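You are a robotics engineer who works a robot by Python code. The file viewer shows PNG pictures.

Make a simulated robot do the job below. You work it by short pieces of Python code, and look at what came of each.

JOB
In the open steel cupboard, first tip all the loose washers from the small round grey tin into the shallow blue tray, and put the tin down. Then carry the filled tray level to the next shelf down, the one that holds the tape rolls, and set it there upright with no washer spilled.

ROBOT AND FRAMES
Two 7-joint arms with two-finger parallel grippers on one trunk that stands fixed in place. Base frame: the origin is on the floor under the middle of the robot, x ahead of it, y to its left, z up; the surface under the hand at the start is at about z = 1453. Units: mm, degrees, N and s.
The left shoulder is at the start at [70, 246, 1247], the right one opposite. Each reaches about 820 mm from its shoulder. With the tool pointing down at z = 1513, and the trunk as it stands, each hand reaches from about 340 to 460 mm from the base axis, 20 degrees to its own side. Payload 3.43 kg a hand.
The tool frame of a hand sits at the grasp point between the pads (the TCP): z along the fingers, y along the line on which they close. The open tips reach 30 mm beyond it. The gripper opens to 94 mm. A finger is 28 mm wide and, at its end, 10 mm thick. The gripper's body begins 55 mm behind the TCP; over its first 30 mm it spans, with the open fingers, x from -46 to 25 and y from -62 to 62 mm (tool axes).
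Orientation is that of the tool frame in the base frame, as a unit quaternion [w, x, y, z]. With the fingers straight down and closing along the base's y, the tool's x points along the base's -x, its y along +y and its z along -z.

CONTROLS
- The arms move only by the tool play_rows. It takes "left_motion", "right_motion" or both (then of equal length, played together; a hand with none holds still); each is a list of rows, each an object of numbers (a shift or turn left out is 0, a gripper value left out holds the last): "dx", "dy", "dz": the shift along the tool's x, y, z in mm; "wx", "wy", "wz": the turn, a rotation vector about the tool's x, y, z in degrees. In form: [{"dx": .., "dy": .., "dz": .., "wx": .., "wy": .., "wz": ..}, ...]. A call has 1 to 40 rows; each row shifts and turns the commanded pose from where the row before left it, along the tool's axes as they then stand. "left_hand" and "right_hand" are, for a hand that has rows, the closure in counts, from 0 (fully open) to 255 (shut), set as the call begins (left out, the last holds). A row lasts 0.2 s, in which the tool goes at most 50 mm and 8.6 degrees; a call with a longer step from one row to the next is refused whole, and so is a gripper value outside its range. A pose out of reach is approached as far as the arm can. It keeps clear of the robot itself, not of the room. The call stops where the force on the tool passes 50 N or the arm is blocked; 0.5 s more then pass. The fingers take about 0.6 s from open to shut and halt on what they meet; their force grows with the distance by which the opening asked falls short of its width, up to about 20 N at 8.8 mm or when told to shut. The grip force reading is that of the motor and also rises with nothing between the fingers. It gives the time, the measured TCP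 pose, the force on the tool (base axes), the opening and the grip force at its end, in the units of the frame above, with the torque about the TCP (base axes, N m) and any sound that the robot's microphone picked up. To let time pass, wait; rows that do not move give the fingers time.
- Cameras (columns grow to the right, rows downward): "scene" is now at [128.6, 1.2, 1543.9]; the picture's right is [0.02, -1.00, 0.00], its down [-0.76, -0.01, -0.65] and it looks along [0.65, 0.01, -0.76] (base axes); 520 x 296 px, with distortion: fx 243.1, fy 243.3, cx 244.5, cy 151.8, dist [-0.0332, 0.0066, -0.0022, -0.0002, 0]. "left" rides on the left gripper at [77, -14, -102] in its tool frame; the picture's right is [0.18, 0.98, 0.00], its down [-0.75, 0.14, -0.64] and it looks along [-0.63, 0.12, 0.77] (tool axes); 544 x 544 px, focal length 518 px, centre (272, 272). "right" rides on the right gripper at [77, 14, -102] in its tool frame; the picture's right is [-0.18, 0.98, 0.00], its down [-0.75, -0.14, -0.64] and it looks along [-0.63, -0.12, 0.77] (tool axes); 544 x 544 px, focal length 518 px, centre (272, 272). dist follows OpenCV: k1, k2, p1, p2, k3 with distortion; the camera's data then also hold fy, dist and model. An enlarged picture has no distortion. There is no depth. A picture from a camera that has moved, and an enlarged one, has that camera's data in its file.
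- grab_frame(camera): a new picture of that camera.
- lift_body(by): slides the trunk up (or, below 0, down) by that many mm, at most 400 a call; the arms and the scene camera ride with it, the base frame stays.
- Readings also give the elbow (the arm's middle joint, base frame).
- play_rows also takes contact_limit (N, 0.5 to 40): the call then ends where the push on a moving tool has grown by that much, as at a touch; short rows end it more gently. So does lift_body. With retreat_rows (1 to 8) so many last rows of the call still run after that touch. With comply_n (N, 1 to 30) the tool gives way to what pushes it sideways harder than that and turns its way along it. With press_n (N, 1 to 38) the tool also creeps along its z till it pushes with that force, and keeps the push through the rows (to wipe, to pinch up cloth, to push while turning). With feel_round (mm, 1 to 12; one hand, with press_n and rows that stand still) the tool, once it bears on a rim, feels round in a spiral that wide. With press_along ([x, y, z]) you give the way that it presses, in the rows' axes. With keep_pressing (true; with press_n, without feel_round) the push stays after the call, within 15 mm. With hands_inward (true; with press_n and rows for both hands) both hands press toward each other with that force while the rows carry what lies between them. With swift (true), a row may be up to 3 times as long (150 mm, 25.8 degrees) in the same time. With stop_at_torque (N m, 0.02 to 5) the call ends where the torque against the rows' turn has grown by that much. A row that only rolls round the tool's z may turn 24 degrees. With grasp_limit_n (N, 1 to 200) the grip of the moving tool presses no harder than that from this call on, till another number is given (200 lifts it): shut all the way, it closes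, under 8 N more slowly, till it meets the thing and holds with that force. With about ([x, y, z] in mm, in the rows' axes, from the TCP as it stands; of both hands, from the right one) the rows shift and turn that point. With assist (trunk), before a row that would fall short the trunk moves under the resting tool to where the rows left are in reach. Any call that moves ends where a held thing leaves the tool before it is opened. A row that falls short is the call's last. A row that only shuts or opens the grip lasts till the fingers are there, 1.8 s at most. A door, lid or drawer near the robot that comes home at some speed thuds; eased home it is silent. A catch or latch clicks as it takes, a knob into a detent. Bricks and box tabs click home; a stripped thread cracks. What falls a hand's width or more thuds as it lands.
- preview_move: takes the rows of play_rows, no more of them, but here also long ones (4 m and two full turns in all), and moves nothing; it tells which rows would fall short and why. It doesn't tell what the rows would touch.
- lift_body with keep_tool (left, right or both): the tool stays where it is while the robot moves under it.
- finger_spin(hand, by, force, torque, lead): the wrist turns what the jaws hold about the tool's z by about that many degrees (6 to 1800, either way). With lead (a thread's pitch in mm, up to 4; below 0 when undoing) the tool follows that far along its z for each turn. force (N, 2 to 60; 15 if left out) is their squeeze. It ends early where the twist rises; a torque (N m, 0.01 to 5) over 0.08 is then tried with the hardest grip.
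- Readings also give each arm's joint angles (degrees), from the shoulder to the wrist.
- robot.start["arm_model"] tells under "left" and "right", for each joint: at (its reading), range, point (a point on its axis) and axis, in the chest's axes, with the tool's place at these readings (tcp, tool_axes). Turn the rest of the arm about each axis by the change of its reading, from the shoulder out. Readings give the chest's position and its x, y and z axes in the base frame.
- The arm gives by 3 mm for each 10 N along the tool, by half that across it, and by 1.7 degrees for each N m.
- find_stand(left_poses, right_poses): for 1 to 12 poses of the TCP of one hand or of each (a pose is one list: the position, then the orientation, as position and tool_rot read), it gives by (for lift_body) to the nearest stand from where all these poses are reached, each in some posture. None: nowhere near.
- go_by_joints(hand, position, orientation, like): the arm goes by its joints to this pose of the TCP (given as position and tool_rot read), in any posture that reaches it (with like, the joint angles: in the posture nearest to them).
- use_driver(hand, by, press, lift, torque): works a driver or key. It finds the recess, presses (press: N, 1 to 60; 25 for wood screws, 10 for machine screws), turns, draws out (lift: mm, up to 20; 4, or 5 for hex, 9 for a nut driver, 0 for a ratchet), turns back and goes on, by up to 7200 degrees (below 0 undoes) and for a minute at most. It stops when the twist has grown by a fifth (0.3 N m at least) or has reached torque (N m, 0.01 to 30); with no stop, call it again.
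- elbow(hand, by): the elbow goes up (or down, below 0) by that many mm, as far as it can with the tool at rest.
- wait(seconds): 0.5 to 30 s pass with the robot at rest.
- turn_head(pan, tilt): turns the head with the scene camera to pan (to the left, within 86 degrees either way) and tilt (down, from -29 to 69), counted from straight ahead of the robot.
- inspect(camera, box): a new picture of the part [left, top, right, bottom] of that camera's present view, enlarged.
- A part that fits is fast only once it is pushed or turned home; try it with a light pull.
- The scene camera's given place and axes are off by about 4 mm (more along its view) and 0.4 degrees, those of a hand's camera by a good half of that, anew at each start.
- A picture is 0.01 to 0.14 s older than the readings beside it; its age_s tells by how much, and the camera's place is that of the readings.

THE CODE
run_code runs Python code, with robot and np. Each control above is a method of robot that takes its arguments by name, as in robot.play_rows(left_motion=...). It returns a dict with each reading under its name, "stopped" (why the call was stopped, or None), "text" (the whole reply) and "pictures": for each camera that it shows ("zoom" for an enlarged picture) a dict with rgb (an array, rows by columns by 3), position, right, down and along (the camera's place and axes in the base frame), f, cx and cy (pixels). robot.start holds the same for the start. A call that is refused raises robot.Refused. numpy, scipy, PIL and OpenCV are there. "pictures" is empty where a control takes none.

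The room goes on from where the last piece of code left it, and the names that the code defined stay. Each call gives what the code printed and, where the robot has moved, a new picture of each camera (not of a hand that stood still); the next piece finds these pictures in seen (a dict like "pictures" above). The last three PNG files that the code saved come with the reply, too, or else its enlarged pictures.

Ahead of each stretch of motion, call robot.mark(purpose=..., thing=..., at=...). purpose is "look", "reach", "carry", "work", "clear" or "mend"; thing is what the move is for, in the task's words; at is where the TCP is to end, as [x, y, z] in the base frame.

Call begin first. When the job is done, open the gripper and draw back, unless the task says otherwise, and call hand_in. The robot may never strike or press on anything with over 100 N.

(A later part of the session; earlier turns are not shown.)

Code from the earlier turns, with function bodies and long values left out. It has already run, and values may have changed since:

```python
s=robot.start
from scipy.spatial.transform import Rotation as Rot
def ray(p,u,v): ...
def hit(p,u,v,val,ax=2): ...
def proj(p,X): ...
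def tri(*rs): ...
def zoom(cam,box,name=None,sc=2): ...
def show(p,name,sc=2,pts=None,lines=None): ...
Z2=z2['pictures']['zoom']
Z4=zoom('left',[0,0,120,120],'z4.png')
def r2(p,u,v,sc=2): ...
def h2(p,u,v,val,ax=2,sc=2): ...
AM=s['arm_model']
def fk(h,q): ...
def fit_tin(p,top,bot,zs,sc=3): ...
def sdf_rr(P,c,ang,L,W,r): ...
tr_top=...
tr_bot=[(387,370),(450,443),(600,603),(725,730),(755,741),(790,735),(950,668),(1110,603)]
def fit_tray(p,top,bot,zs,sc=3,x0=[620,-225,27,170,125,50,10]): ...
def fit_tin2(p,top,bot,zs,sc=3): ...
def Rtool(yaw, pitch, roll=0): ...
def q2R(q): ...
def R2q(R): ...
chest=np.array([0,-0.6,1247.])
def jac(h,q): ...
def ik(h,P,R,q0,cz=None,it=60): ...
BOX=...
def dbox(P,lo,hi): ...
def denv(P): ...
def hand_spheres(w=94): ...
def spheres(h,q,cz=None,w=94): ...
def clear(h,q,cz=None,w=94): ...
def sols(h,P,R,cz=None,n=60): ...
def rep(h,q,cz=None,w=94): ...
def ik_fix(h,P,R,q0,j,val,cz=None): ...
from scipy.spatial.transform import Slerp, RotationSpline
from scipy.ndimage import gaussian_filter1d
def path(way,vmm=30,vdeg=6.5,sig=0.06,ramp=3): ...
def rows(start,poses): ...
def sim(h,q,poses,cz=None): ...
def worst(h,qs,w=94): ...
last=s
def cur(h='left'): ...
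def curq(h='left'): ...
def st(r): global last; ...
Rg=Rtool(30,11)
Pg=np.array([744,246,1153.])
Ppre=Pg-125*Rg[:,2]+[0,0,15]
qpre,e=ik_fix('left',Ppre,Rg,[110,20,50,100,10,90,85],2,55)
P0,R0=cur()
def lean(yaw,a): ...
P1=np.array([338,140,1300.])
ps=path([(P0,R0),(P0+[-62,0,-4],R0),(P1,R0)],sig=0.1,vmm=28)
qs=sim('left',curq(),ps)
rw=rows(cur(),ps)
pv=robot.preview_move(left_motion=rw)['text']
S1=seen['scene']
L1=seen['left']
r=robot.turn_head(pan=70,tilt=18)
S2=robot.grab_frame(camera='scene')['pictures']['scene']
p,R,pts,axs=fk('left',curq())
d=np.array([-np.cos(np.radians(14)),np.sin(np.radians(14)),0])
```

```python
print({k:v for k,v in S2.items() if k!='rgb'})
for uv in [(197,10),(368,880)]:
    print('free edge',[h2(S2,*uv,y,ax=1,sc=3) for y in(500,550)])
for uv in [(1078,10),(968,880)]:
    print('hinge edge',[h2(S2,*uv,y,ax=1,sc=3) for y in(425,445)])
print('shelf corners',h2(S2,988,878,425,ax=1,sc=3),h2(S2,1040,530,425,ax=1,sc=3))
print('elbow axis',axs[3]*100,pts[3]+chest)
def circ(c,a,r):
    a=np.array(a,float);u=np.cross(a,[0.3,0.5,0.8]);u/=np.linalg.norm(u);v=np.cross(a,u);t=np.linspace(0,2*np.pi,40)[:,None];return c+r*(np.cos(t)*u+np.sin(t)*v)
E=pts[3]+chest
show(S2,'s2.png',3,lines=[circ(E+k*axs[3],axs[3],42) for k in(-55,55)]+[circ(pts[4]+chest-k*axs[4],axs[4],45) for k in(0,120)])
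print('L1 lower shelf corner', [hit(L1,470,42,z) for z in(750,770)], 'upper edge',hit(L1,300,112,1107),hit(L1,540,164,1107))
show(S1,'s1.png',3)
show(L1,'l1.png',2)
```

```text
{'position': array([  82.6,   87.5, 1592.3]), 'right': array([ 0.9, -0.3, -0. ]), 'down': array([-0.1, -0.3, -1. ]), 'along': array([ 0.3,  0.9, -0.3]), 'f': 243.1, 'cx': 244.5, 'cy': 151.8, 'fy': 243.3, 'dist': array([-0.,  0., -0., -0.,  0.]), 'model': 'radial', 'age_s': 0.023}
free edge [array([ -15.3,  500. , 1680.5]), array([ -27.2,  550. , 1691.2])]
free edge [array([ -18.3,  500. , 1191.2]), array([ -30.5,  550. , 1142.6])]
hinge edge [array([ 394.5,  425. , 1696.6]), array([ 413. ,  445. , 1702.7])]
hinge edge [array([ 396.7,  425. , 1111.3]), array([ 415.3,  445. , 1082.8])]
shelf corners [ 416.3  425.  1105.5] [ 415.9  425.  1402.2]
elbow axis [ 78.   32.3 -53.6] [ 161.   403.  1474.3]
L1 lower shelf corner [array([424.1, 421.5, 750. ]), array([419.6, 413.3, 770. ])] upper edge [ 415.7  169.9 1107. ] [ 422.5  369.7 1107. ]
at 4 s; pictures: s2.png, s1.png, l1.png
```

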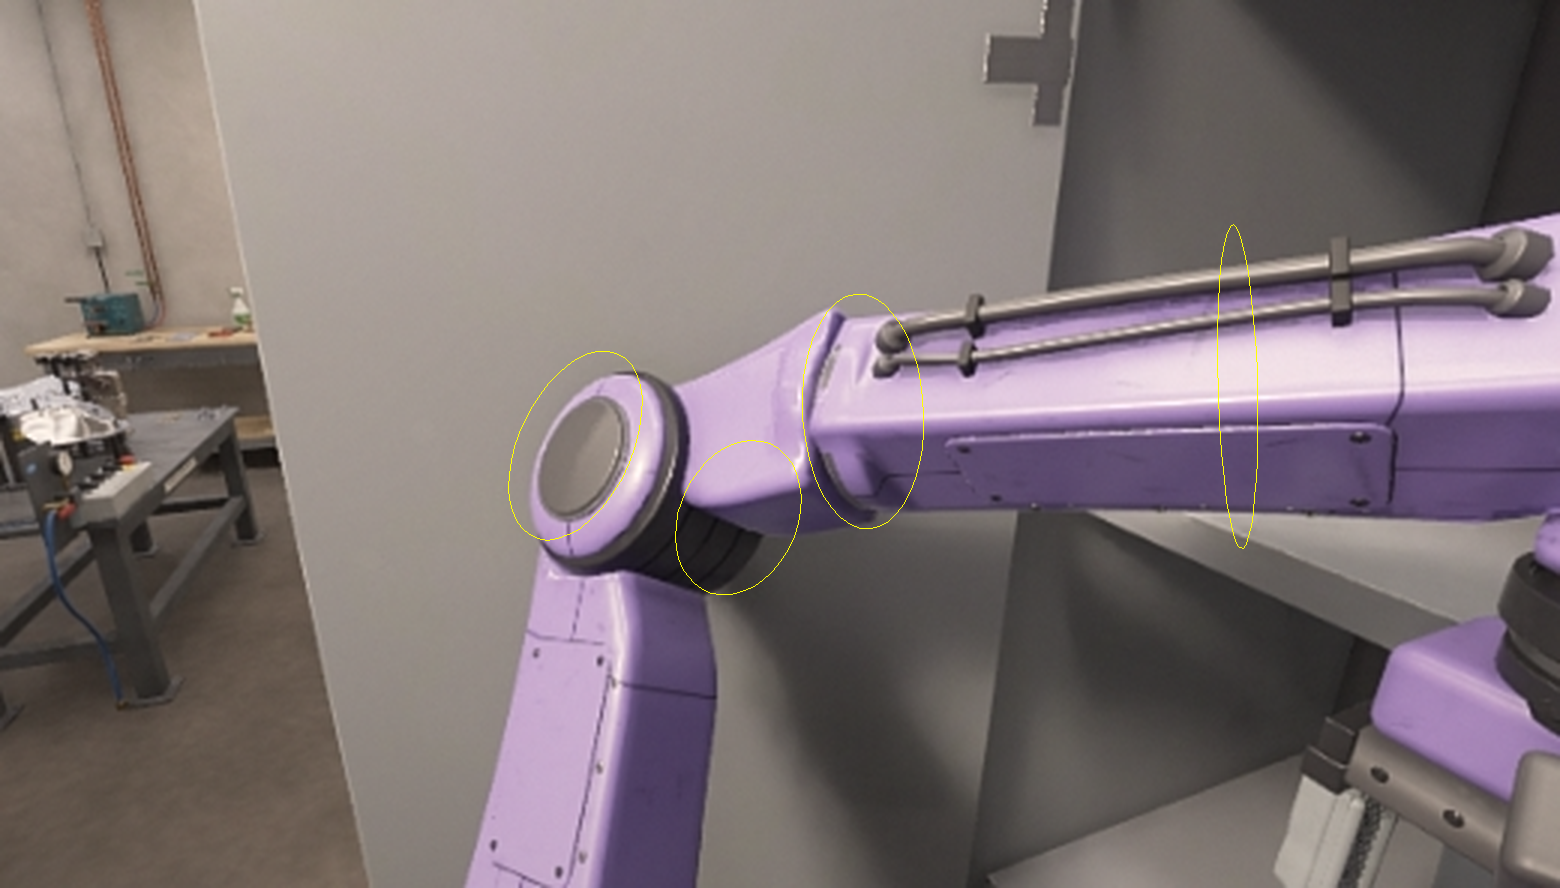

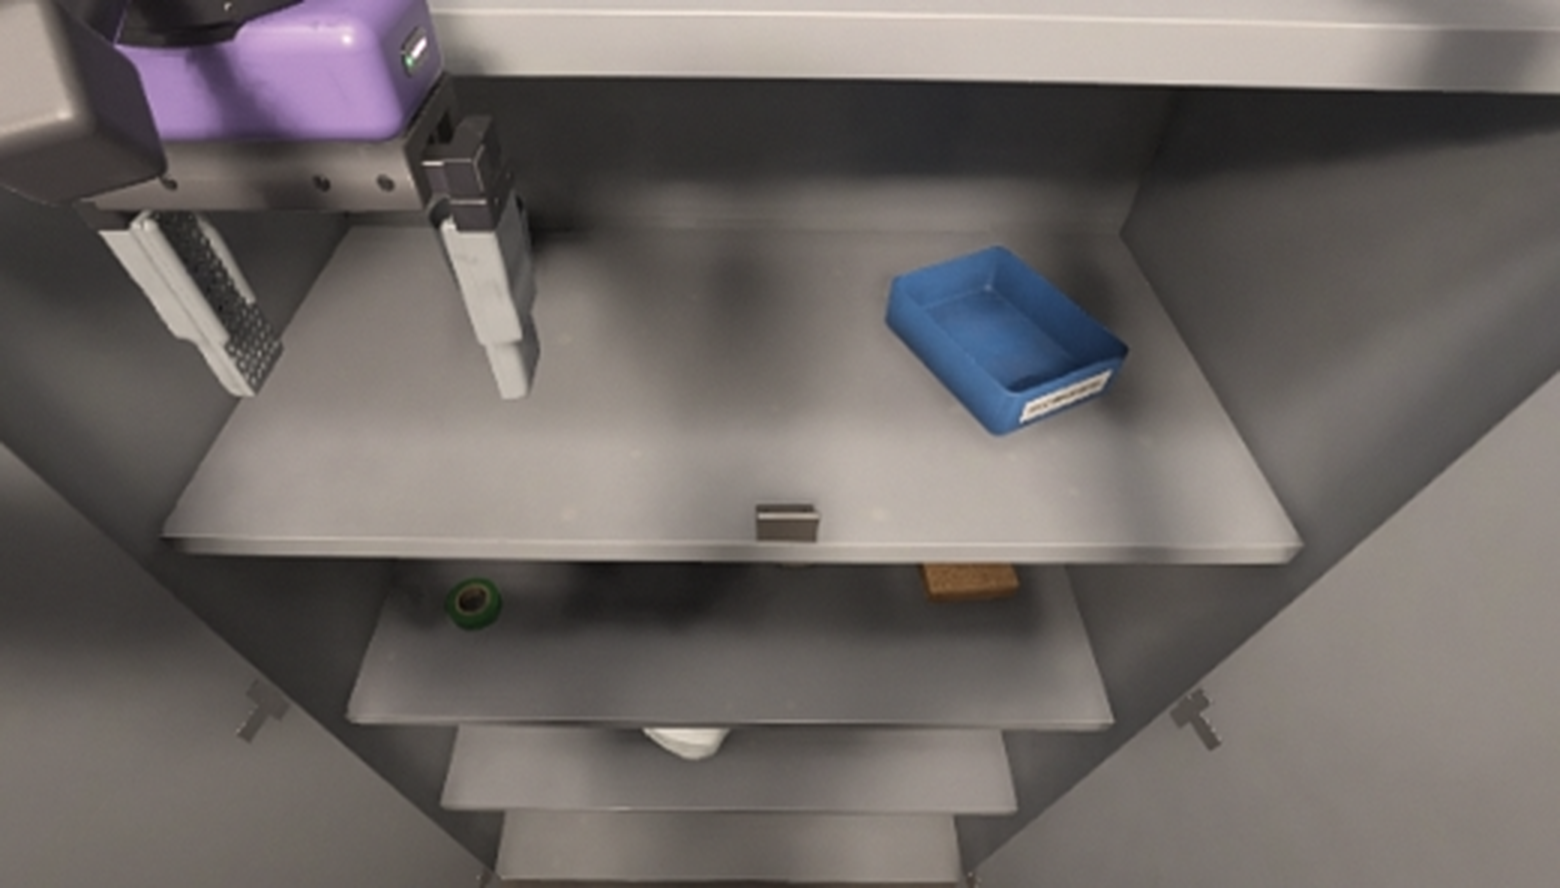

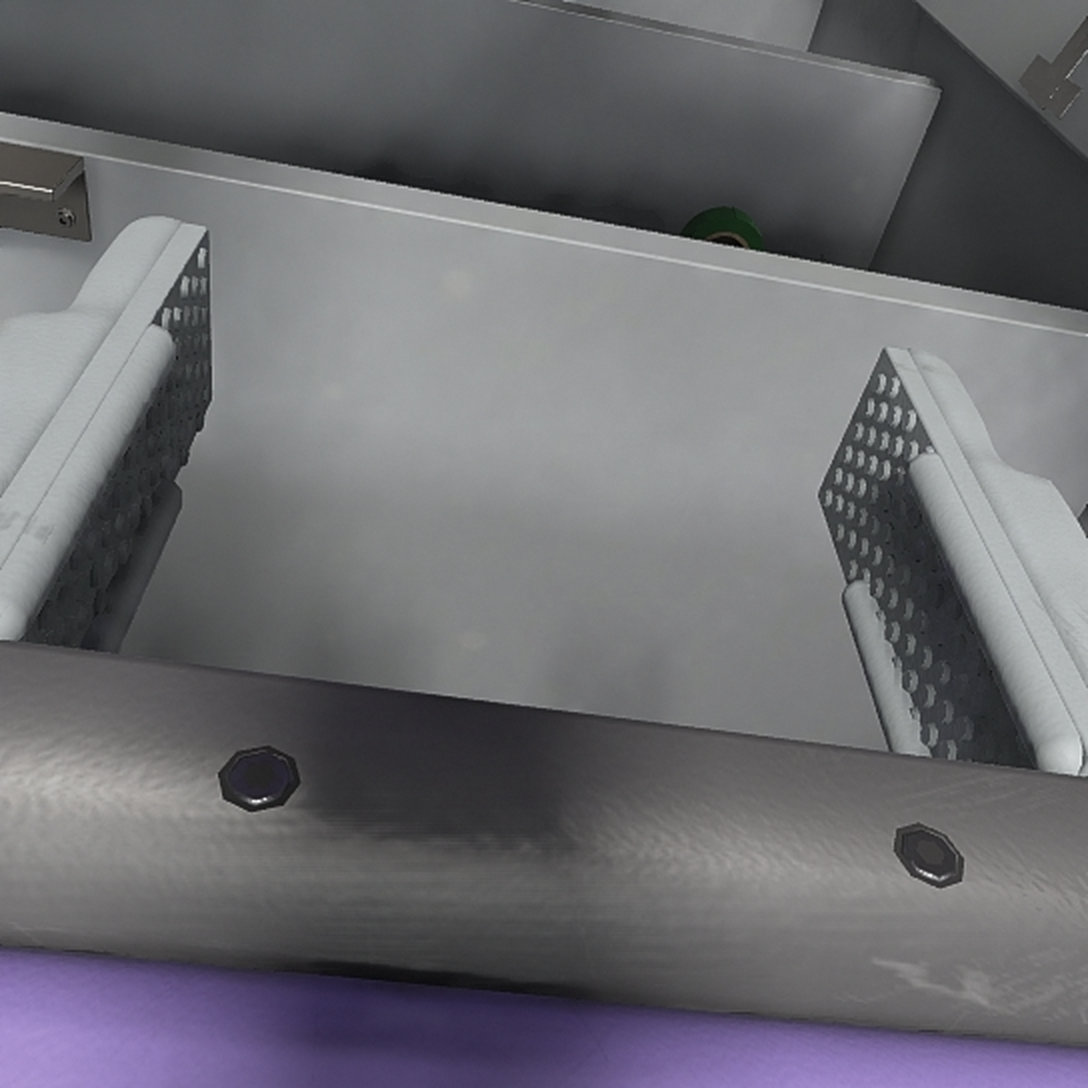

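```python
BOX.update({'wl':([395,418,0],[850,445,2000]),'wr':([395,-435,0],[850,-405,2000]),'sh1':([418,-430,1080],[850,450,1107]),'top':([417,-430,1424],[850,450,1453])})
def denv(P):
    D={k:dbox(P,*b) for k,b in BOX.items()}
    for k,o,sg in [('dl',np.array([395,418.]),1),('dr',np.array([395,-403.]),-1)]:
        d=np.array([-np.cos(np.radians(11.5)),sg*np.sin(np.radians(11.5))])
        t=np.clip((P[:,:2]-o)@d,0,440);D[k]=np.linalg.norm(P[:,:2]-o-t[:,None]*d,axis=1)
    return D
rep('left',curq())
Rg=Rtool(40,11);Pg=np.array([744,246,1153.])
Ppre=Pg-105*Rg[:,2]+[0,0,18]
for q3 in (25,40,55,70,85,100):
    q,e=ik_fix('left',Ppre,Rg,[110,20,50,100,10,110,85],2,q3);rep('left',q)
qpre,e=ik_fix('left',Ppre,Rg,[110,20,50,100,10,110,85],2,55)
qn=curq()
def seg(qa,qb,n=12):
    js=[qa+(qb-qa)*t for t in np.linspace(0,1,n)];T=np.array([fk('left',q)[0]+chest for q in js])
    d=T[-1]-T[0];L=np.linalg.norm(d);d/=L;t=np.clip((T-T[0])@d,0,L)
    C=[]
    for q in js:
        P,r,_=spheres('left',q);C.append(min((v-r).min() for v in denv(P).values()))
    return js,T,np.array(C),np.linalg.norm(T-T[0]-t[:,None]*d,axis=1).max(),min(T[0,2],T[-1,2])-T[:,2].min()
def cost(qm):
    c=0
    for k,(a,b) in enumerate([(qn,qm),(qm,qpre)]):
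        js,T,C,dev,sink=seg(a,b,9)
        need=np.full(9,42.)
        if k==0: need[:4]=[-5,8,18,28]
        c+=np.linalg.norm(np.diff(T,axis=0),axis=1).sum()+8*np.maximum(need-C,0).sum()+5*max(dev-150,0)+5*max(sink-25,0)+0.5*np.abs(b-a).sum()
        c+=5*sum(max(0,225-(spheres('left',q)[0][:36,0]-spheres('left',q)[1][:36]).min()) for q in js[2::3])
    return c
from scipy.optimize import minimize
import time;t0=time.time()
res=minimize(cost,[148,20,55,122,-5,-45,90],method='Nelder-Mead',options=dict(maxfev=700,initial_simplex=np.array([148,20,55,122,-5,-45,90])+np.vstack([np.zeros(7),10*np.eye(7)])))
qm=res.x;print(res.fun,time.time()-t0)
for a,b in [(qn,qm),(qm,qpre)]:
    js,T,C,dev,sink=seg(a,b,9);print('dev',dev,'sink',sink)
    for q in js:rep('left',q)
```

```text
[ 161   38   66  103   12 -128  105] tcp [ 339  135 1381] elb [ 161  403 1474] {'hand': (31, 'top'), 'arm': (-1, 'dl')}
[134  -6  25  88  45  84 106] tcp [ 665  180 1191] elb [ 294  204 1427] {'hand': (50, 'sh1'), 'arm': (-2, 'top')}
[125   8  40  88  23 101  92] tcp [ 665  180 1191] elb [ 319  267 1396] {'hand': (50, 'sh1'), 'arm': (10, 'top')}
[115  17  55  88   3 113  78] tcp [ 665  180 1191] elb [ 334  309 1351] {'hand': (50, 'sh1'), 'arm': (39, 'top')}
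[103  23  70  88 -15 122  64] tcp [ 665  180 1191] elb [ 342  333 1302] {'hand': (50, 'sh1'), 'arm': (32, 'dl')}
[ 91  25  85  88 -32 127  52] tcp [ 665  180 1191] elb [ 344  343 1252] {'hand': (50, 'sh1'), 'arm': (21, 'dl')}
[ 79  25 100  88 -46 129  41] tcp [ 665  180 1191] elb [ 341  341 1202] {'hand': (50, 'sh1'), 'arm': (24, 'dl')}
1616.5056052569023 6.602654695510864
dev 87.27853292719908 sink 23.408122168365026
[ 161   38   66  103   12 -128  105] tcp [ 339  135 1381] elb [ 161  403 1474] {'hand': (31, 'top'), 'arm': (-1, 'dl')}
[ 164   36   58  110    6 -106  105] tcp [ 335   97 1335] elb [ 152  394 1484] {'hand': (22, 'top'), 'arm': (10, 'dl')}
[168  33  51 118   0 -84 105] tcp [ 343   69 1291] elb [ 142  385 1492] {'hand': (30, 'top'), 'arm': (21, 'dl')}
[171  31  43 125  -6 -61 105] tcp [ 358   52 1253] elb [ 130  377 1500] {'hand': (36, 'top'), 'arm': (28, 'top')}
[175  28  36 132 -12 -39 105] tcp [ 377   49 1224] elb [ 118  368 1507] {'hand': (60, 'top'), 'arm': (42, 'dl')}
[178  26  28 139 -18 -16 105] tcp [ 394   56 1207] elb [ 104  360 1513] {'hand': (60, 'sh1'), 'arm': (53, 'dl')}
[182  24  21 146 -24   6 105] tcp [ 405   74 1202] elb [  90  352 1517] {'hand': (42, 'sh1'), 'arm': (64, 'dl')}
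[185  21  14 153 -30  28 105] tcp [ 408  100 1209] elb [  74  344 1521] {'hand': (42, 'sh1'), 'arm': (75, 'dl')}
[189  19   6 160 -35  51 104] tcp [ 401  133 1225] elb [  58  336 1524] {'hand': (60, 'sh1'), 'arm': (86, 'dl')}
dev 114.32571647714148 sink 0.0
[189  19   6 160 -35  51 104] tcp [ 401  133 1225] elb [  58  336 1524] {'hand': (60, 'sh1'), 'arm': (86, 'dl')}
[179  19  12 151 -31  59 101] tcp [ 451  122 1254] elb [ 102  332 1523] {'hand': (83, 'sh1'), 'arm': (81, 'dl')}
[170  18  18 142 -26  66  98] tcp [ 498  111 1278] elb [ 145  328 1516] {'hand': (76, 'top'), 'arm': (76, 'dl')}
[161  18  24 133 -21  74  95] tcp [ 541  105 1295] elb [ 187  325 1502] {'hand': (54, 'top'), 'arm': (71, 'dl')}
[152  18  31 124 -16  82  91] tcp [ 580  106 1303] elb [ 225  321 1481] {'hand': (46, 'top'), 'arm': (48, 'top')}
[142  18  37 115 -11  90  88] tcp [ 614  115 1298] elb [ 260  318 1455] {'hand': (45, 'top'), 'arm': (28, 'top')}
[133  18  43 106  -7  98  85] tcp [ 641  132 1278] elb [ 290  315 1425] {'hand': (53, 'top'), 'arm': (11, 'top')}
[124  18  49  97  -2 105  81] tcp [ 659  155 1242] elb [ 315  312 1389] {'hand': (72, 'top'), 'arm': (17, 'top')}
[115  17  55  88   3 113  78] tcp [ 665  180 1191] elb [ 334  309 1351] {'hand': (50, 'sh1'), 'arm': (39, 'top')}
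at 4 s; pictures: none, as the robot has not moved
```

```python
lim=np.array(AM['left']['range'])
qpre,e=ik_fix('left',Ppre,Rg,[110,20,50,100,10,110,85],2,64)
def cost(qm):
    c=100*(np.maximum(qm-lim[:,1]+10,0)+np.maximum(lim[:,0]+10-qm,0)).sum()
    for k,(a,b) in enumerate([(qn,qm),(qm,qpre)]):
        js,T,C,dev,sink=seg(a,b,9)
        need=np.full(9,35.)
        if k==0: need[:4]=[-5,6,14,22]
        c+=np.linalg.norm(np.diff(T,axis=0),axis=1).sum()+(np.maximum(need-C,0)**2).sum()+5*max(dev-150,0)+5*max(sink-25,0)+0.5*np.abs(b-a).sum()
        for q in js[2::3]:
            P,r,_=spheres('left',q);c+=5*max(0,215-(P[:36,0]-r[:36]).min())
    return c
best=None
for x0 in ([135,15,70,120,-5,-25,80],[140,15,60,125,-20,20,90],[150,20,55,128,-10,-50,90]):
    res=minimize(cost,x0,method='Nelder-Mead',options=dict(maxfev=800,initial_simplex=np.array(x0)+np.vstack([np.zeros(7),8*np.eye(7)])))
    print(res.fun,res.x)
    if best is None or res.fun<best.fun:best=res
qm=best.x
for a,b in [(qn,qm),(qm,qpre)]:
    js,T,C,dev,sink=seg(a,b,9);print('dev',dev,'sink',sink)
    for q in js:rep('left',q)
```

```text
1069.7954863177956 [130.3  14.5  70.4 134.   -8.3 103.6 105.4]
1180.0856953521998 [128.3  16.7  72.8 134.    2.8  46.8 117.6]
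1213.1035192386125 [129.1  16.4  72.3 134.  -13.7  81.  -56. ]
dev 126.96151963564454 sink 0.0
[ 161   38   66  103   12 -128  105] tcp [ 339  135 1381] elb [ 161  403 1474] {'hand': (31, 'top'), 'arm': (-1, 'dl')}
[157  35  66 107  10 -99 105] tcp [ 323   46 1351] elb [ 179  390 1475] {'hand': (27, 'top'), 'arm': (8, 'dl')}
[153  32  67 111   7 -70 105] tcp [ 319  -35 1337] elb [ 197  377 1474] {'hand': (22, 'top'), 'arm': (18, 'dl')}
[149  29  68 115   5 -41 105] tcp [ 329  -99 1334] elb [ 215  363 1471] {'hand': (30, 'top'), 'arm': (21, 'top')}
[146  26  68 119   2 -12 105] tcp [ 349 -141 1335] elb [ 232  349 1465] {'hand': (33, 'top'), 'arm': (33, 'top')}
[142  23  69 122  -1  17 105] tcp [ 376 -158 1333] elb [ 249  335 1458] {'hand': (39, 'top'), 'arm': (48, 'dl')}
[138  20  69 126  -3  46 105] tcp [ 402 -148 1323] elb [ 266  321 1449] {'hand': (58, 'top'), 'arm': (59, 'dl')}
[134  17  70 130  -6  75 105] tcp [ 420 -115 1301] elb [ 281  306 1438] {'hand': (63, 'top'), 'arm': (65, 'top')}
[130  15  70 134  -8 104 105] tcp [ 422  -65 1265] elb [ 295  291 1425] {'hand': (81, 'catch'), 'arm': (60, 'top')}
dev 48.29937121392146 sink 0.0
[130  15  70 134  -8 104 105] tcp [ 422  -65 1265] elb [ 295  291 1425] {'hand': (81, 'catch'), 'arm': (60, 'top')}
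[128  15  70 128  -8 105 101] tcp [ 463  -49 1268] elb [ 303  296 1414] {'hand': (65, 'top'), 'arm': (52, 'top')}
[125  16  69 123  -8 107  96] tcp [ 502  -28 1266] elb [ 311  300 1401] {'hand': (50, 'top'), 'arm': (44, 'top')}
[122  17  68 117  -8 109  92] tcp [ 539   -2 1261] elb [ 317  304 1389] {'hand': (50, 'top'), 'arm': (36, 'top')}
[119  18  67 111  -8 111  87] tcp [ 573   28 1253] elb [ 323  308 1376] {'hand': (55, 'top'), 'arm': (33, 'top')}
[116  19  66 106  -8 113  83] tcp [ 603   62 1241] elb [ 329  313 1362] {'hand': (63, 'top'), 'arm': (35, 'top')}
[114  20  66 100  -8 115  78] tcp [ 629   99 1226] elb [ 333  317 1349] {'hand': (74, 'top'), 'arm': (42, 'top')}
[111  20  65  94  -8 117  74] tcp [ 649  138 1210] elb [ 337  321 1335] {'hand': (63, 'sh1'), 'arm': (44, 'dl')}
[108  21  64  88  -8 119  69] tcp [ 665  180 1191] elb [ 340  325 1321] {'hand': (50, 'sh1'), 'arm': (40, 'dl')}
at 4 s; pictures: none, as the robot has not moved
```

```python
qm=np.array([131,15,73,133,-8,103,95.])
js,T,C,dev,sink=seg(curq(),qm,13);print(C,dev,sink,[ (fk('left',q)[2][5]+chest).round() for q in js[::3]])
print(seg(qm,qpre,9)[2:])
def goj(q,h='left'):
    p,R,_,_=fk(h,q)
    r=robot.go_by_joints(hand=h,position=[float(a) for a in p+chest],orientation=R2q(R),like=[float(a) for a in q]);st(r);rep(h,curq(h));return r
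if C[3:].min()>20 and np.all(np.diff(C[:4])>0):
    robot.mark(purpose='reach',thing='small round grey tin',at=Pg.tolist())
    r=goj(qm)
    if not r['stopped']:
        r=robot.turn_head(pan=0,tilt=48);last={**last,**r}
```

```text
[-0.7  5.3 11.4 17.6 22.4 25.9 34.9 28.9 30.1 42.8 64.1 67.2 62.8] 120.62629254129857 0.0 [array([ 338.,  135., 1571.]), array([ 343.,   76., 1494.]), array([ 327.,   33., 1415.]), array([ 292.,    6., 1343.]), array([ 242.,   -5., 1283.])]
(array([62.8, 52.4, 32.9, 33.3, 29.9, 32.2, 39.5, 44.3, 39.7]), np.float64(49.175170140470485), np.float64(0.0))
at 4 s; pictures: none, as the robot has not moved
```

```python
qm=np.array([128,13,74,128,-8,100,92.])
js,T,C,dev,sink=seg(curq(),qm,13);print(C,dev,sink,[ (fk('left',q)[2][5]+chest).round() for q in js[::3]],T[:,1].min())
print(seg(qm,qpre,9)[2:])
if C[4:].min()>20 and np.all(np.diff(C[:4])>0):
    robot.mark(purpose='reach',thing='small round grey tin',at=Pg.tolist())
    r=goj(qm)
    if not r['stopped']:
        r=robot.turn_head(pan=0,tilt=48);last={**last,**r}
```

```text
[-0.7  5.8 12.4 19.1 15.7 18.4 25.3 18.6 20.7 35.4 54.2 56.4 52.9] 116.33447208212925 0.0 [array([ 338.,  135., 1571.]), array([ 348.,   75., 1496.]), array([ 337.,   28., 1418.]), array([ 305.,   -4., 1346.]), array([ 258.,  -22., 1285.])] -169.8802130656084
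(array([52.9, 42.1, 30.4, 31.5, 30.3, 34.1, 41.3, 45.4, 39.7]), np.float64(46.67673490388992), np.float64(0.0))
at 4 s; pictures: none, as the robot has not moved
```

```python
qm=np.array([131,14,74,130,-8,100,92.])
js,T,C,dev,sink=seg(curq(),qm,13);print(C,dev,sink,[ (fk('left',q)[2][5]+chest).round() for q in js[::3]],T[:,1].min())
print(seg(qm,qpre,9)[2:])
if C[4:].min()>20 and np.all(np.diff(C[:4])>0):
    robot.mark(purpose='reach',thing='small round grey tin',at=Pg.tolist())
    r=goj(qm)
    if not r['stopped']:
        r=robot.turn_head(pan=0,tilt=48);last={**last,**r}
```

```text
[-0.7  5.6 12.1 18.7 19.  19.2 25.4 22.6 21.  29.9 49.1 64.2 62.5] 111.32115360435006 0.0 [array([ 338.,  135., 1571.]), array([ 344.,   76., 1498.]), array([ 330.,   30., 1422.]), array([ 297.,   -0., 1352.]), array([ 250.,  -15., 1292.])] -167.15440214014376
(array([62.5, 41.8, 22. , 25.8, 27. , 30.2, 38.3, 44.9, 39.7]), np.float64(49.98808690241552), np.float64(0.0))
at 4 s; pictures: none, as the robot has not moved
```

```python
qm=np.array([131,15,73,132.5,-8,103,95.])
robot.mark(purpose='reach',thing='small round grey tin',at=Pg.tolist())
r=goj(qm)
if not r['stopped']:
    r=robot.turn_head(pan=0,tilt=48);last={**last,**r}
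```

```text
time: 8.6
left_position: [421.5, -71.8, 1290.6]
left_tool_rot: [0.178, 0.691, -0.07, 0.697]
left_force: [0.4, 0.2, -0.4]
left_ft_torque: [0.03, 0.01, -0.03]
left_gripper_width: 94.0
left_finger_force: 0.1
left_joint angles: [130.4, 15.1, 73.4, 132.5, -8.4, 103.5, 94.1]
left_elbow: [295.5, 296.2, 1426.9]
right_position: [493.8, -283.7, 1489.0]
right_tool_rot: [0.001, 0.0, 1.0, 0.0]
right_force: [-0.2, 0.9, 0.2]
right_ft_torque: [0.04, 0.01, 0.0]
right_gripper_width: 93.9
right_finger_force: 0.0
right_joint angles: [157.1, -0.5, -10.5, 40.8, 115.9, 158.5, 103.6]
right_elbow: [211.6, -249.6, 1502.9]
the left forearm leant on something, up to 5 N
trunk travel left (down, up): [-827.0, 13.0]
chest position: [0.3, 0.4, 1248.4]
chest axes: [[1.0, 0.0, -0.0001], [0.0, 1.0, 0.0001], [0.0001, -0.0001, 1.0]]
head pan, tilt: [70.0, 18.0]
stops so far: 1
[130  15  73 132  -8 104  94] tcp [ 422  -72 1291] elb [ 294  294 1427] {'hand': (81, 'top'), 'arm': (61, 'top')}
at 10 s; pictures: scene, left
```

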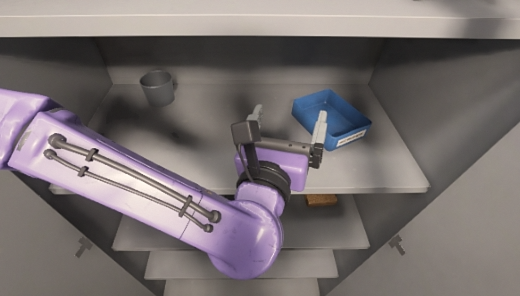

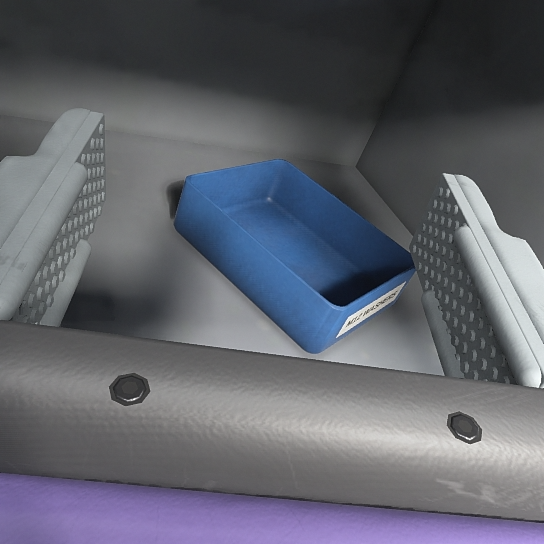

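```python
chest=np.array(last['chest position'],float)
S3=seen['scene'];L3=seen['left']
ZL3=zoom('left',[160,125,425,390]);show(ZL3,'zl3.png',2)
ZH=zoom('scene',[170,95,350,285]);show(ZH,'zh.png',3)
ZT2=zoom('scene',[120,62,195,112]);show(ZT2,'zt2.png',3)
```

```text
at 10 s; pictures: zl3.png, zh.png, zt2.png
```

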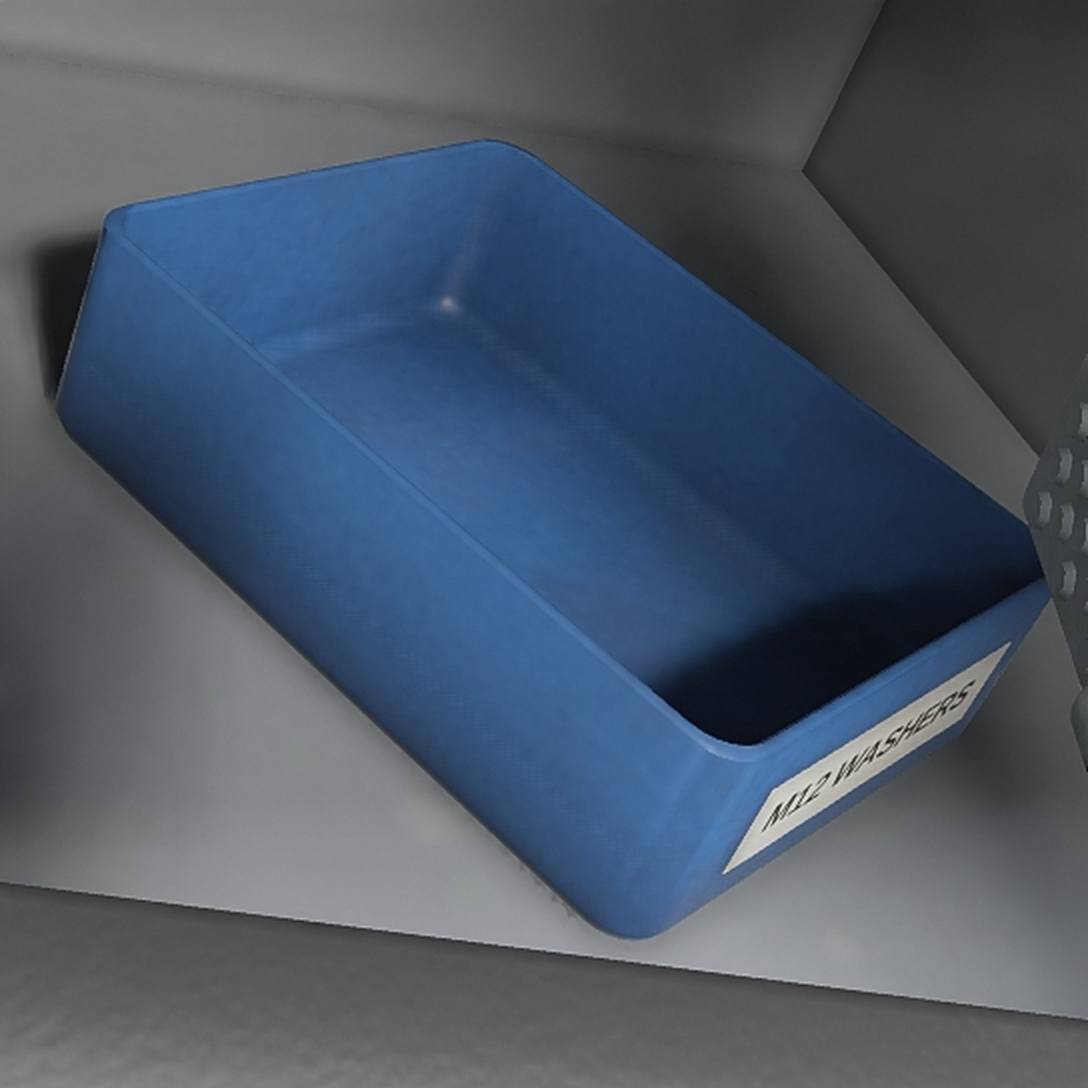

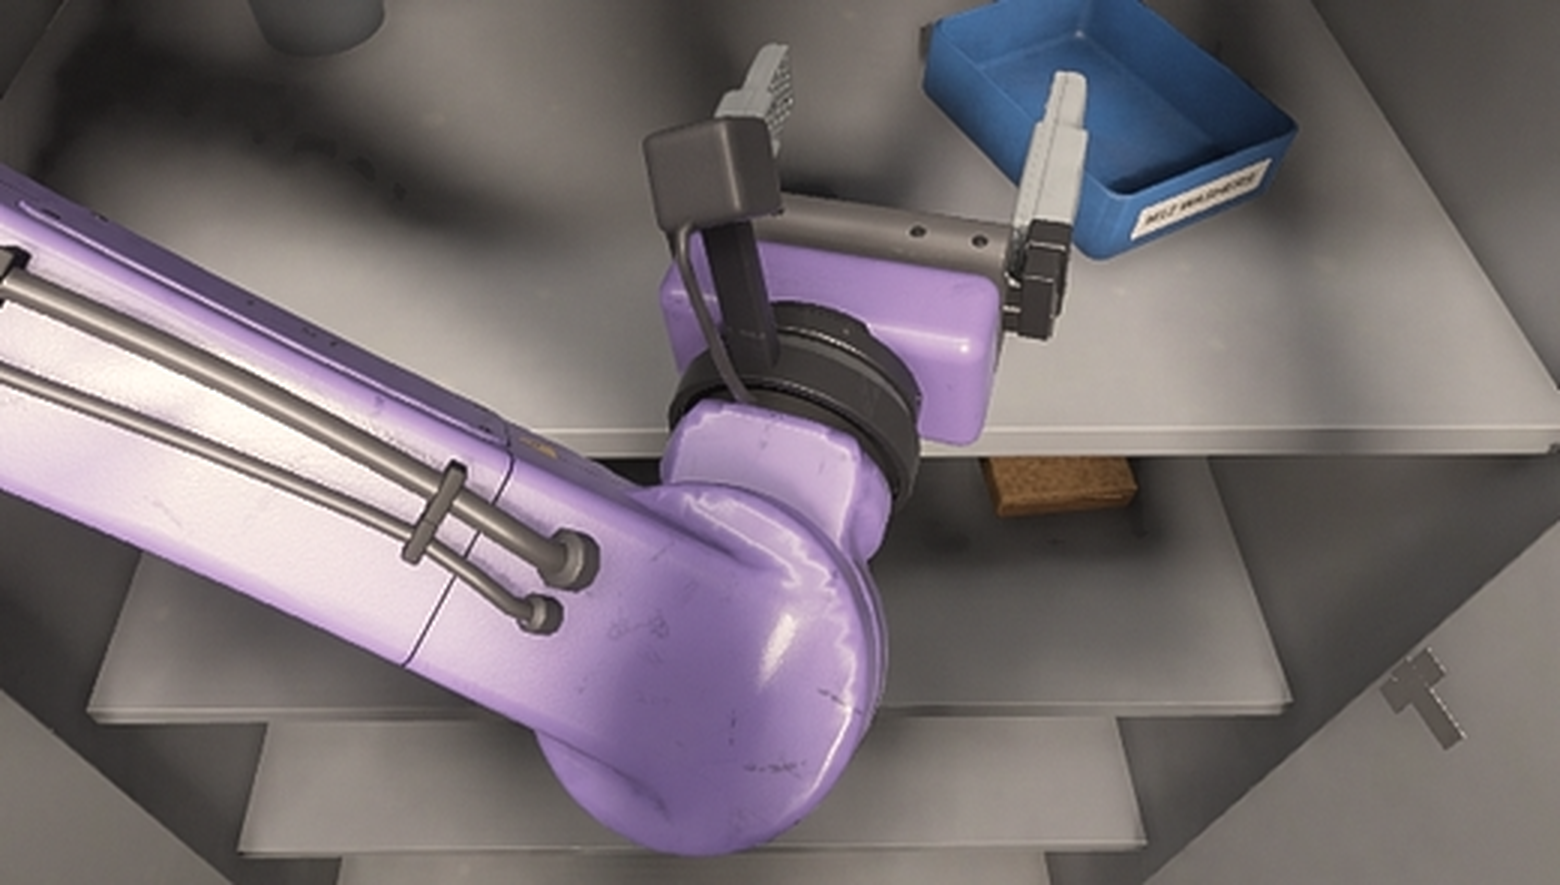

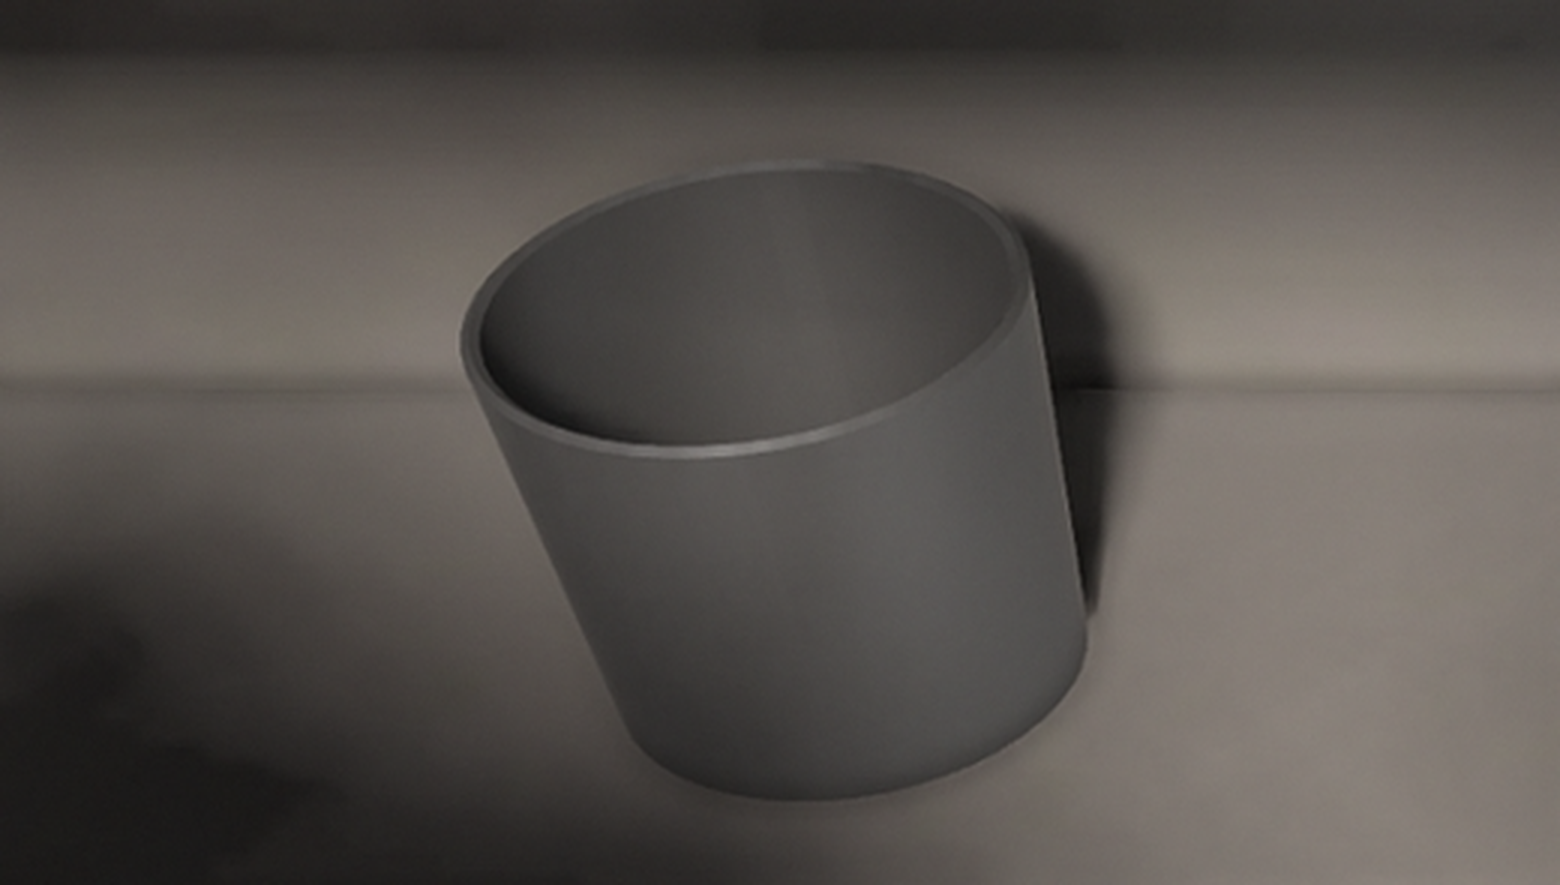

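```python
tr_top2=[(104,222),(125,205),(300,171),(480,139),(525,152),(750,319),(1000,507),(1000,620),(900,678),(770,755),(735,761),(700,745),(500,572),(300,395),(150,263)]
tr_bot2=[(58,415),(80,447),(300,655),(590,925),(630,939),(665,928),(800,840),(955,740)]
for z in(1100,1107,1114):
    print(z,fit_tray(ZL3,tr_top2,tr_bot2,z,2)[0],fit_tray(Z2,tr_top,tr_bot,z)[0])
    print('   tin',fit_tin2(ZT2,[(460,345),(490,275),(600,200),(800,158),(950,180),(1020,230),(1030,290),(950,380),(820,440),(690,460),(560,440),(480,392)],[(640,745),(710,788),(810,801),(920,785),(1020,738),(1080,670)],z)[0])
print('label',tri(r2(ZL3,723,874),r2(Z2,824,697,3)),tri(r2(ZL3,1012,641),r2(Z2,1131,527,3)),tri(r2(ZL3,803,171),r2(Z2,1156,81,3)))
print('catch L0/L1',tri(r2(Z4,376,97),r2(L1,66,218)),tri(r2(Z4,505,214),r2(L1,91,241)))
P,R=cur()
for nm,uv in [('Lfront',(208,227)),('Lback',(212,390)),('Rfront',(887,348)),('Rback',(819,495))]:
    o,d=r2(L3,*uv);o=R.T@(o-P);d=R.T@d;y=-47 if nm[0]=='L' else 47;print(nm,o+d*(y-o[1])/d[1],o+d*(30-o[2])/d[2])
Ps,rs,_=spheres('left',curq())
show(ZH,'zh.png',3,lines=[circ(Ps[i],(Ps[i]-ZH['position'])/np.linalg.norm(Ps[i]-ZH['position']),rs[i]) for i in (32,33,34,35,len(Ps)-1,len(Ps)-4)])
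```

```text
1100 [ 642.2 -240.6   25.7  175.6  132.7   48.7    9.7] [ 633.3 -226.5   26.5  170.3  129.5   47.3    9.9]
   tin [750.  255.4  45.2  39.9  70.6]
1107 [ 633.9 -234.4   25.7  170.9  129.1   47.4    9.4] [ 625.4 -222.9   26.5  167.6  127.4   46.6    9.7]
   tin [740.3 251.4  44.5  39.3  69.5]
1114 [ 625.5 -228.2   25.7  166.2  125.6   46.1    9.1] [ 617.4 -219.3   26.5  164.9  125.4   45.9    9.5]
   tin [730.5 247.4  43.8  38.6  68.4]
label (array([ 519.5, -214.9, 1135.7]), [3.3428253691944554, 3.3428253691945207]) (array([ 557.5, -291.4, 1155.4]), [2.602120263301269, 2.6021202633013263]) (array([ 787.5, -382.6, 1130.9]), [1.3709841109708616, 1.3709841109709353])
catch L0/L1 (array([ 454.3,  -30.3, 1098.5]), [0.29809491974907015, 0.2980949197489984]) (array([ 460.6,  -20.2, 1101.4]), [0.8081459153486729, 0.8081459153486982])
Lfront [ 16.2 -47.   23.7] [ 13.3 -48.6  30. ]
Lback [ -8.2 -47.   24. ] [-12.3 -48.5  30. ]
Rfront [12.9 47.  29.8] [12.8 47.1 30. ]
Rback [-14.5  47.   30.4] [-14.2  46.8  30. ]
at 10 s; pictures: zh.png
```

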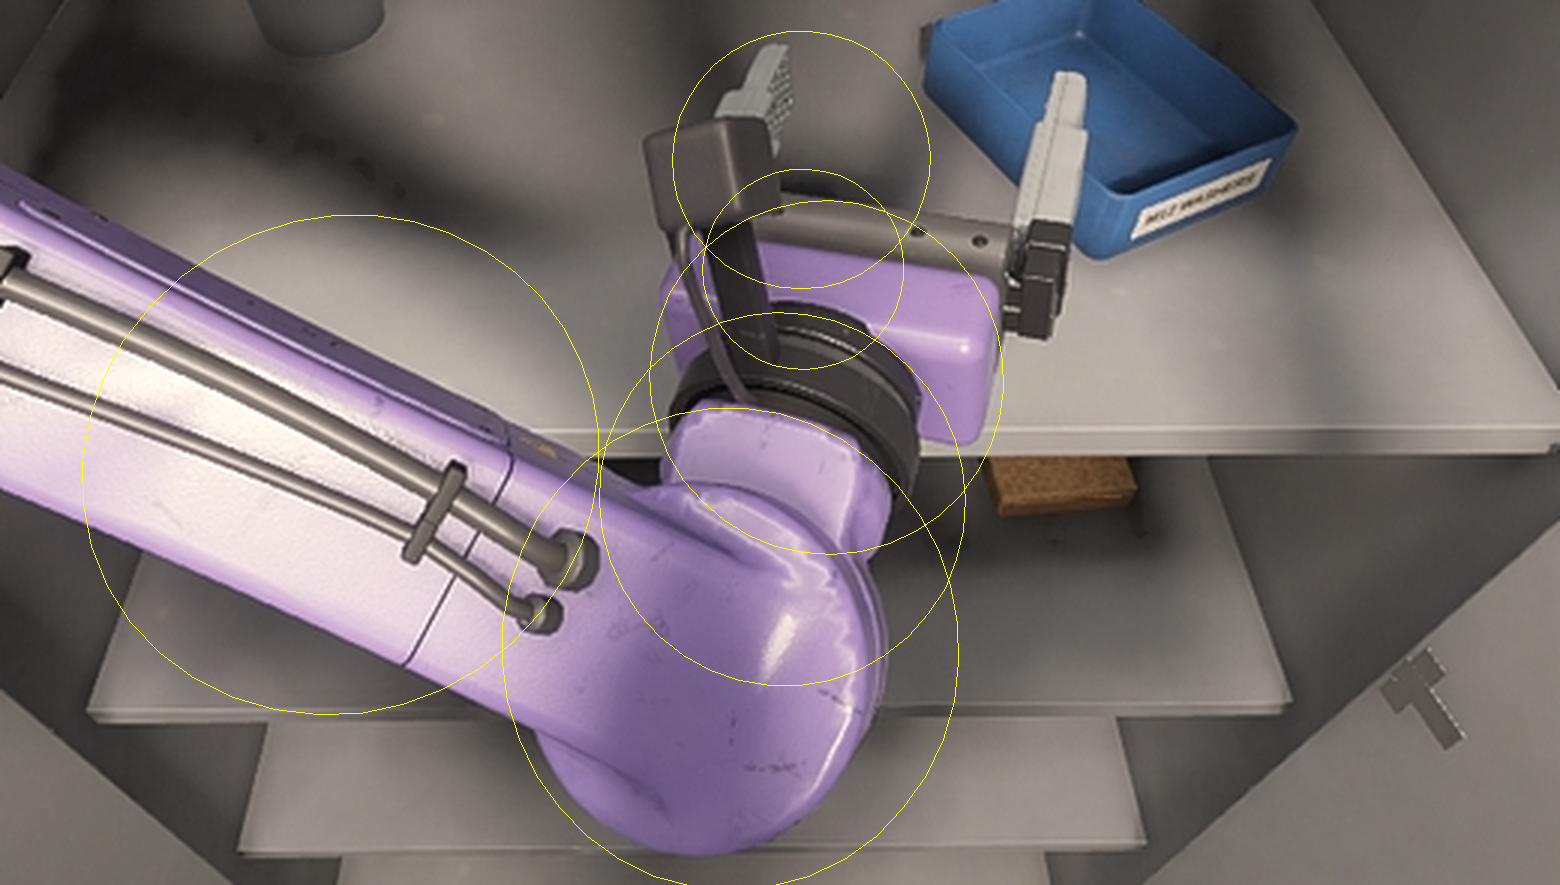

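```python
def hand_spheres(w=94):
    S=[]
    for sy in(-1,1):
        for z in(23,5,-15,-40):
            for x in(-7,7):S.append((x,sy*(w/2+7),z,8))
        for z in(-65,-90):
            for x in(-36,15):
                for y in (20,52 if z==-65 else 40):S.append((x,sy*y,z,11))
    S+=[(0,0,-115,42),(0,0,-150,42),(83,-16,-109,26),(50,-8,-118,18)]
    return np.array(S,float)
js,T,C,dev,sink=seg(curq(),qpre,13);print(C,dev,sink)
dt=[]
for q in js:
    Ps,rs,_=spheres('left',q);dt.append((np.linalg.norm(Ps[:,:2]-[738,246],axis=1)-rs-45).min())
print(np.array(dt))
robot.mark(purpose='reach',thing='small round grey tin',at=Pg.tolist())
if C.min()>20 and min(dt)>20: r=goj(qpre)
```

```text
[60.8 55.3 43.3 33.7 33.9 30.2 28.7 29.7 33.3 38.4 44.7 41.7 38.7] 48.10681621431412 0.0
[335.7 308.3 280.3 252.  223.4 194.9 166.6 138.9 112.2  87.2  64.8  47.
  36.5]
time: 12.2
left_position: [665.2, 180.7, 1192.7]
left_tool_rot: [-0.215, 0.725, 0.263, 0.599]
left_force: [-0.8, 1.2, 0.1]
left_ft_torque: [0.0, 0.03, -0.01]
left_gripper_width: 94.0
left_finger_force: 0.1
left_joint angles: [108.7, 21.2, 63.3, 88.6, -7.4, 118.1, 70.3]
left_elbow: [338.7, 325.5, 1320.8]
right_position: [493.5, -284.1, 1489.1]
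right_tool_rot: [0.001, -0.001, 1.0, 0.0]
right_force: [0.1, 0.2, 0.2]
right_ft_torque: [0.0, 0.01, 0.02]
right_gripper_width: 93.9
right_finger_force: 0.0
right_joint angles: [157.1, -0.5, -10.5, 40.8, 115.9, 158.5, 103.5]
right_elbow: [211.6, -249.6, 1502.9]
trunk travel left (down, up): [-827.0, 13.0]
chest position: [-0.1, 0.1, 1248.4]
chest axes: [[1.0, 0.0, 0.0001], [0.0, 1.0, 0.0003], [-0.0001, -0.0003, 1.0]]
head pan, tilt: [0.0, 48.0]
stops so far: 1
[109  21  63  89  -7 118  70] tcp [ 666  182 1194] elb [ 339  327 1325] {'hand': (52, 'sh1'), 'arm': (39, 'dl')}
at 12 s; pictures: scene, left
```

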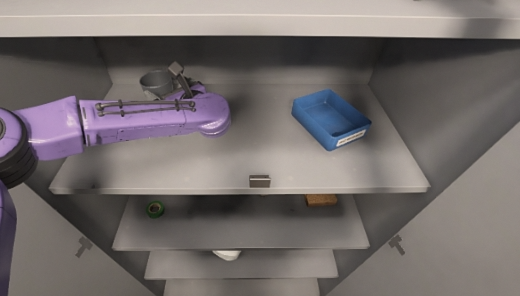

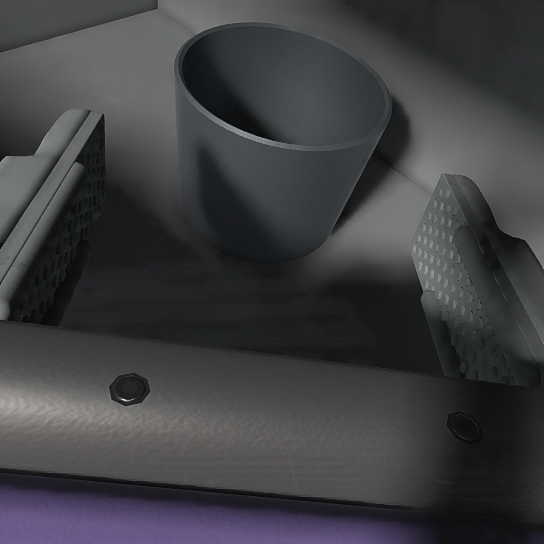

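```python
S4=seen['scene'];L4=seen['left']
ZL4=zoom('left',[145,5,417,277])
def gam(p,g=0.6):
    q=dict(p);q['rgb']=(255*(p['rgb']/255.)**g).astype(np.uint8);return q
def stretch(p,hi=99):
    q=dict(p);a=p['rgb'].astype(float);lo,h=np.percentile(a,[0.5,hi]);q['rgb']=(255*np.clip((a-lo)/(h-lo),0,1)**0.75).astype(np.uint8);return q
show(stretch(ZL4),'zl4.png',2)
```

```text
at 12 s; pictures: zl4.png
```

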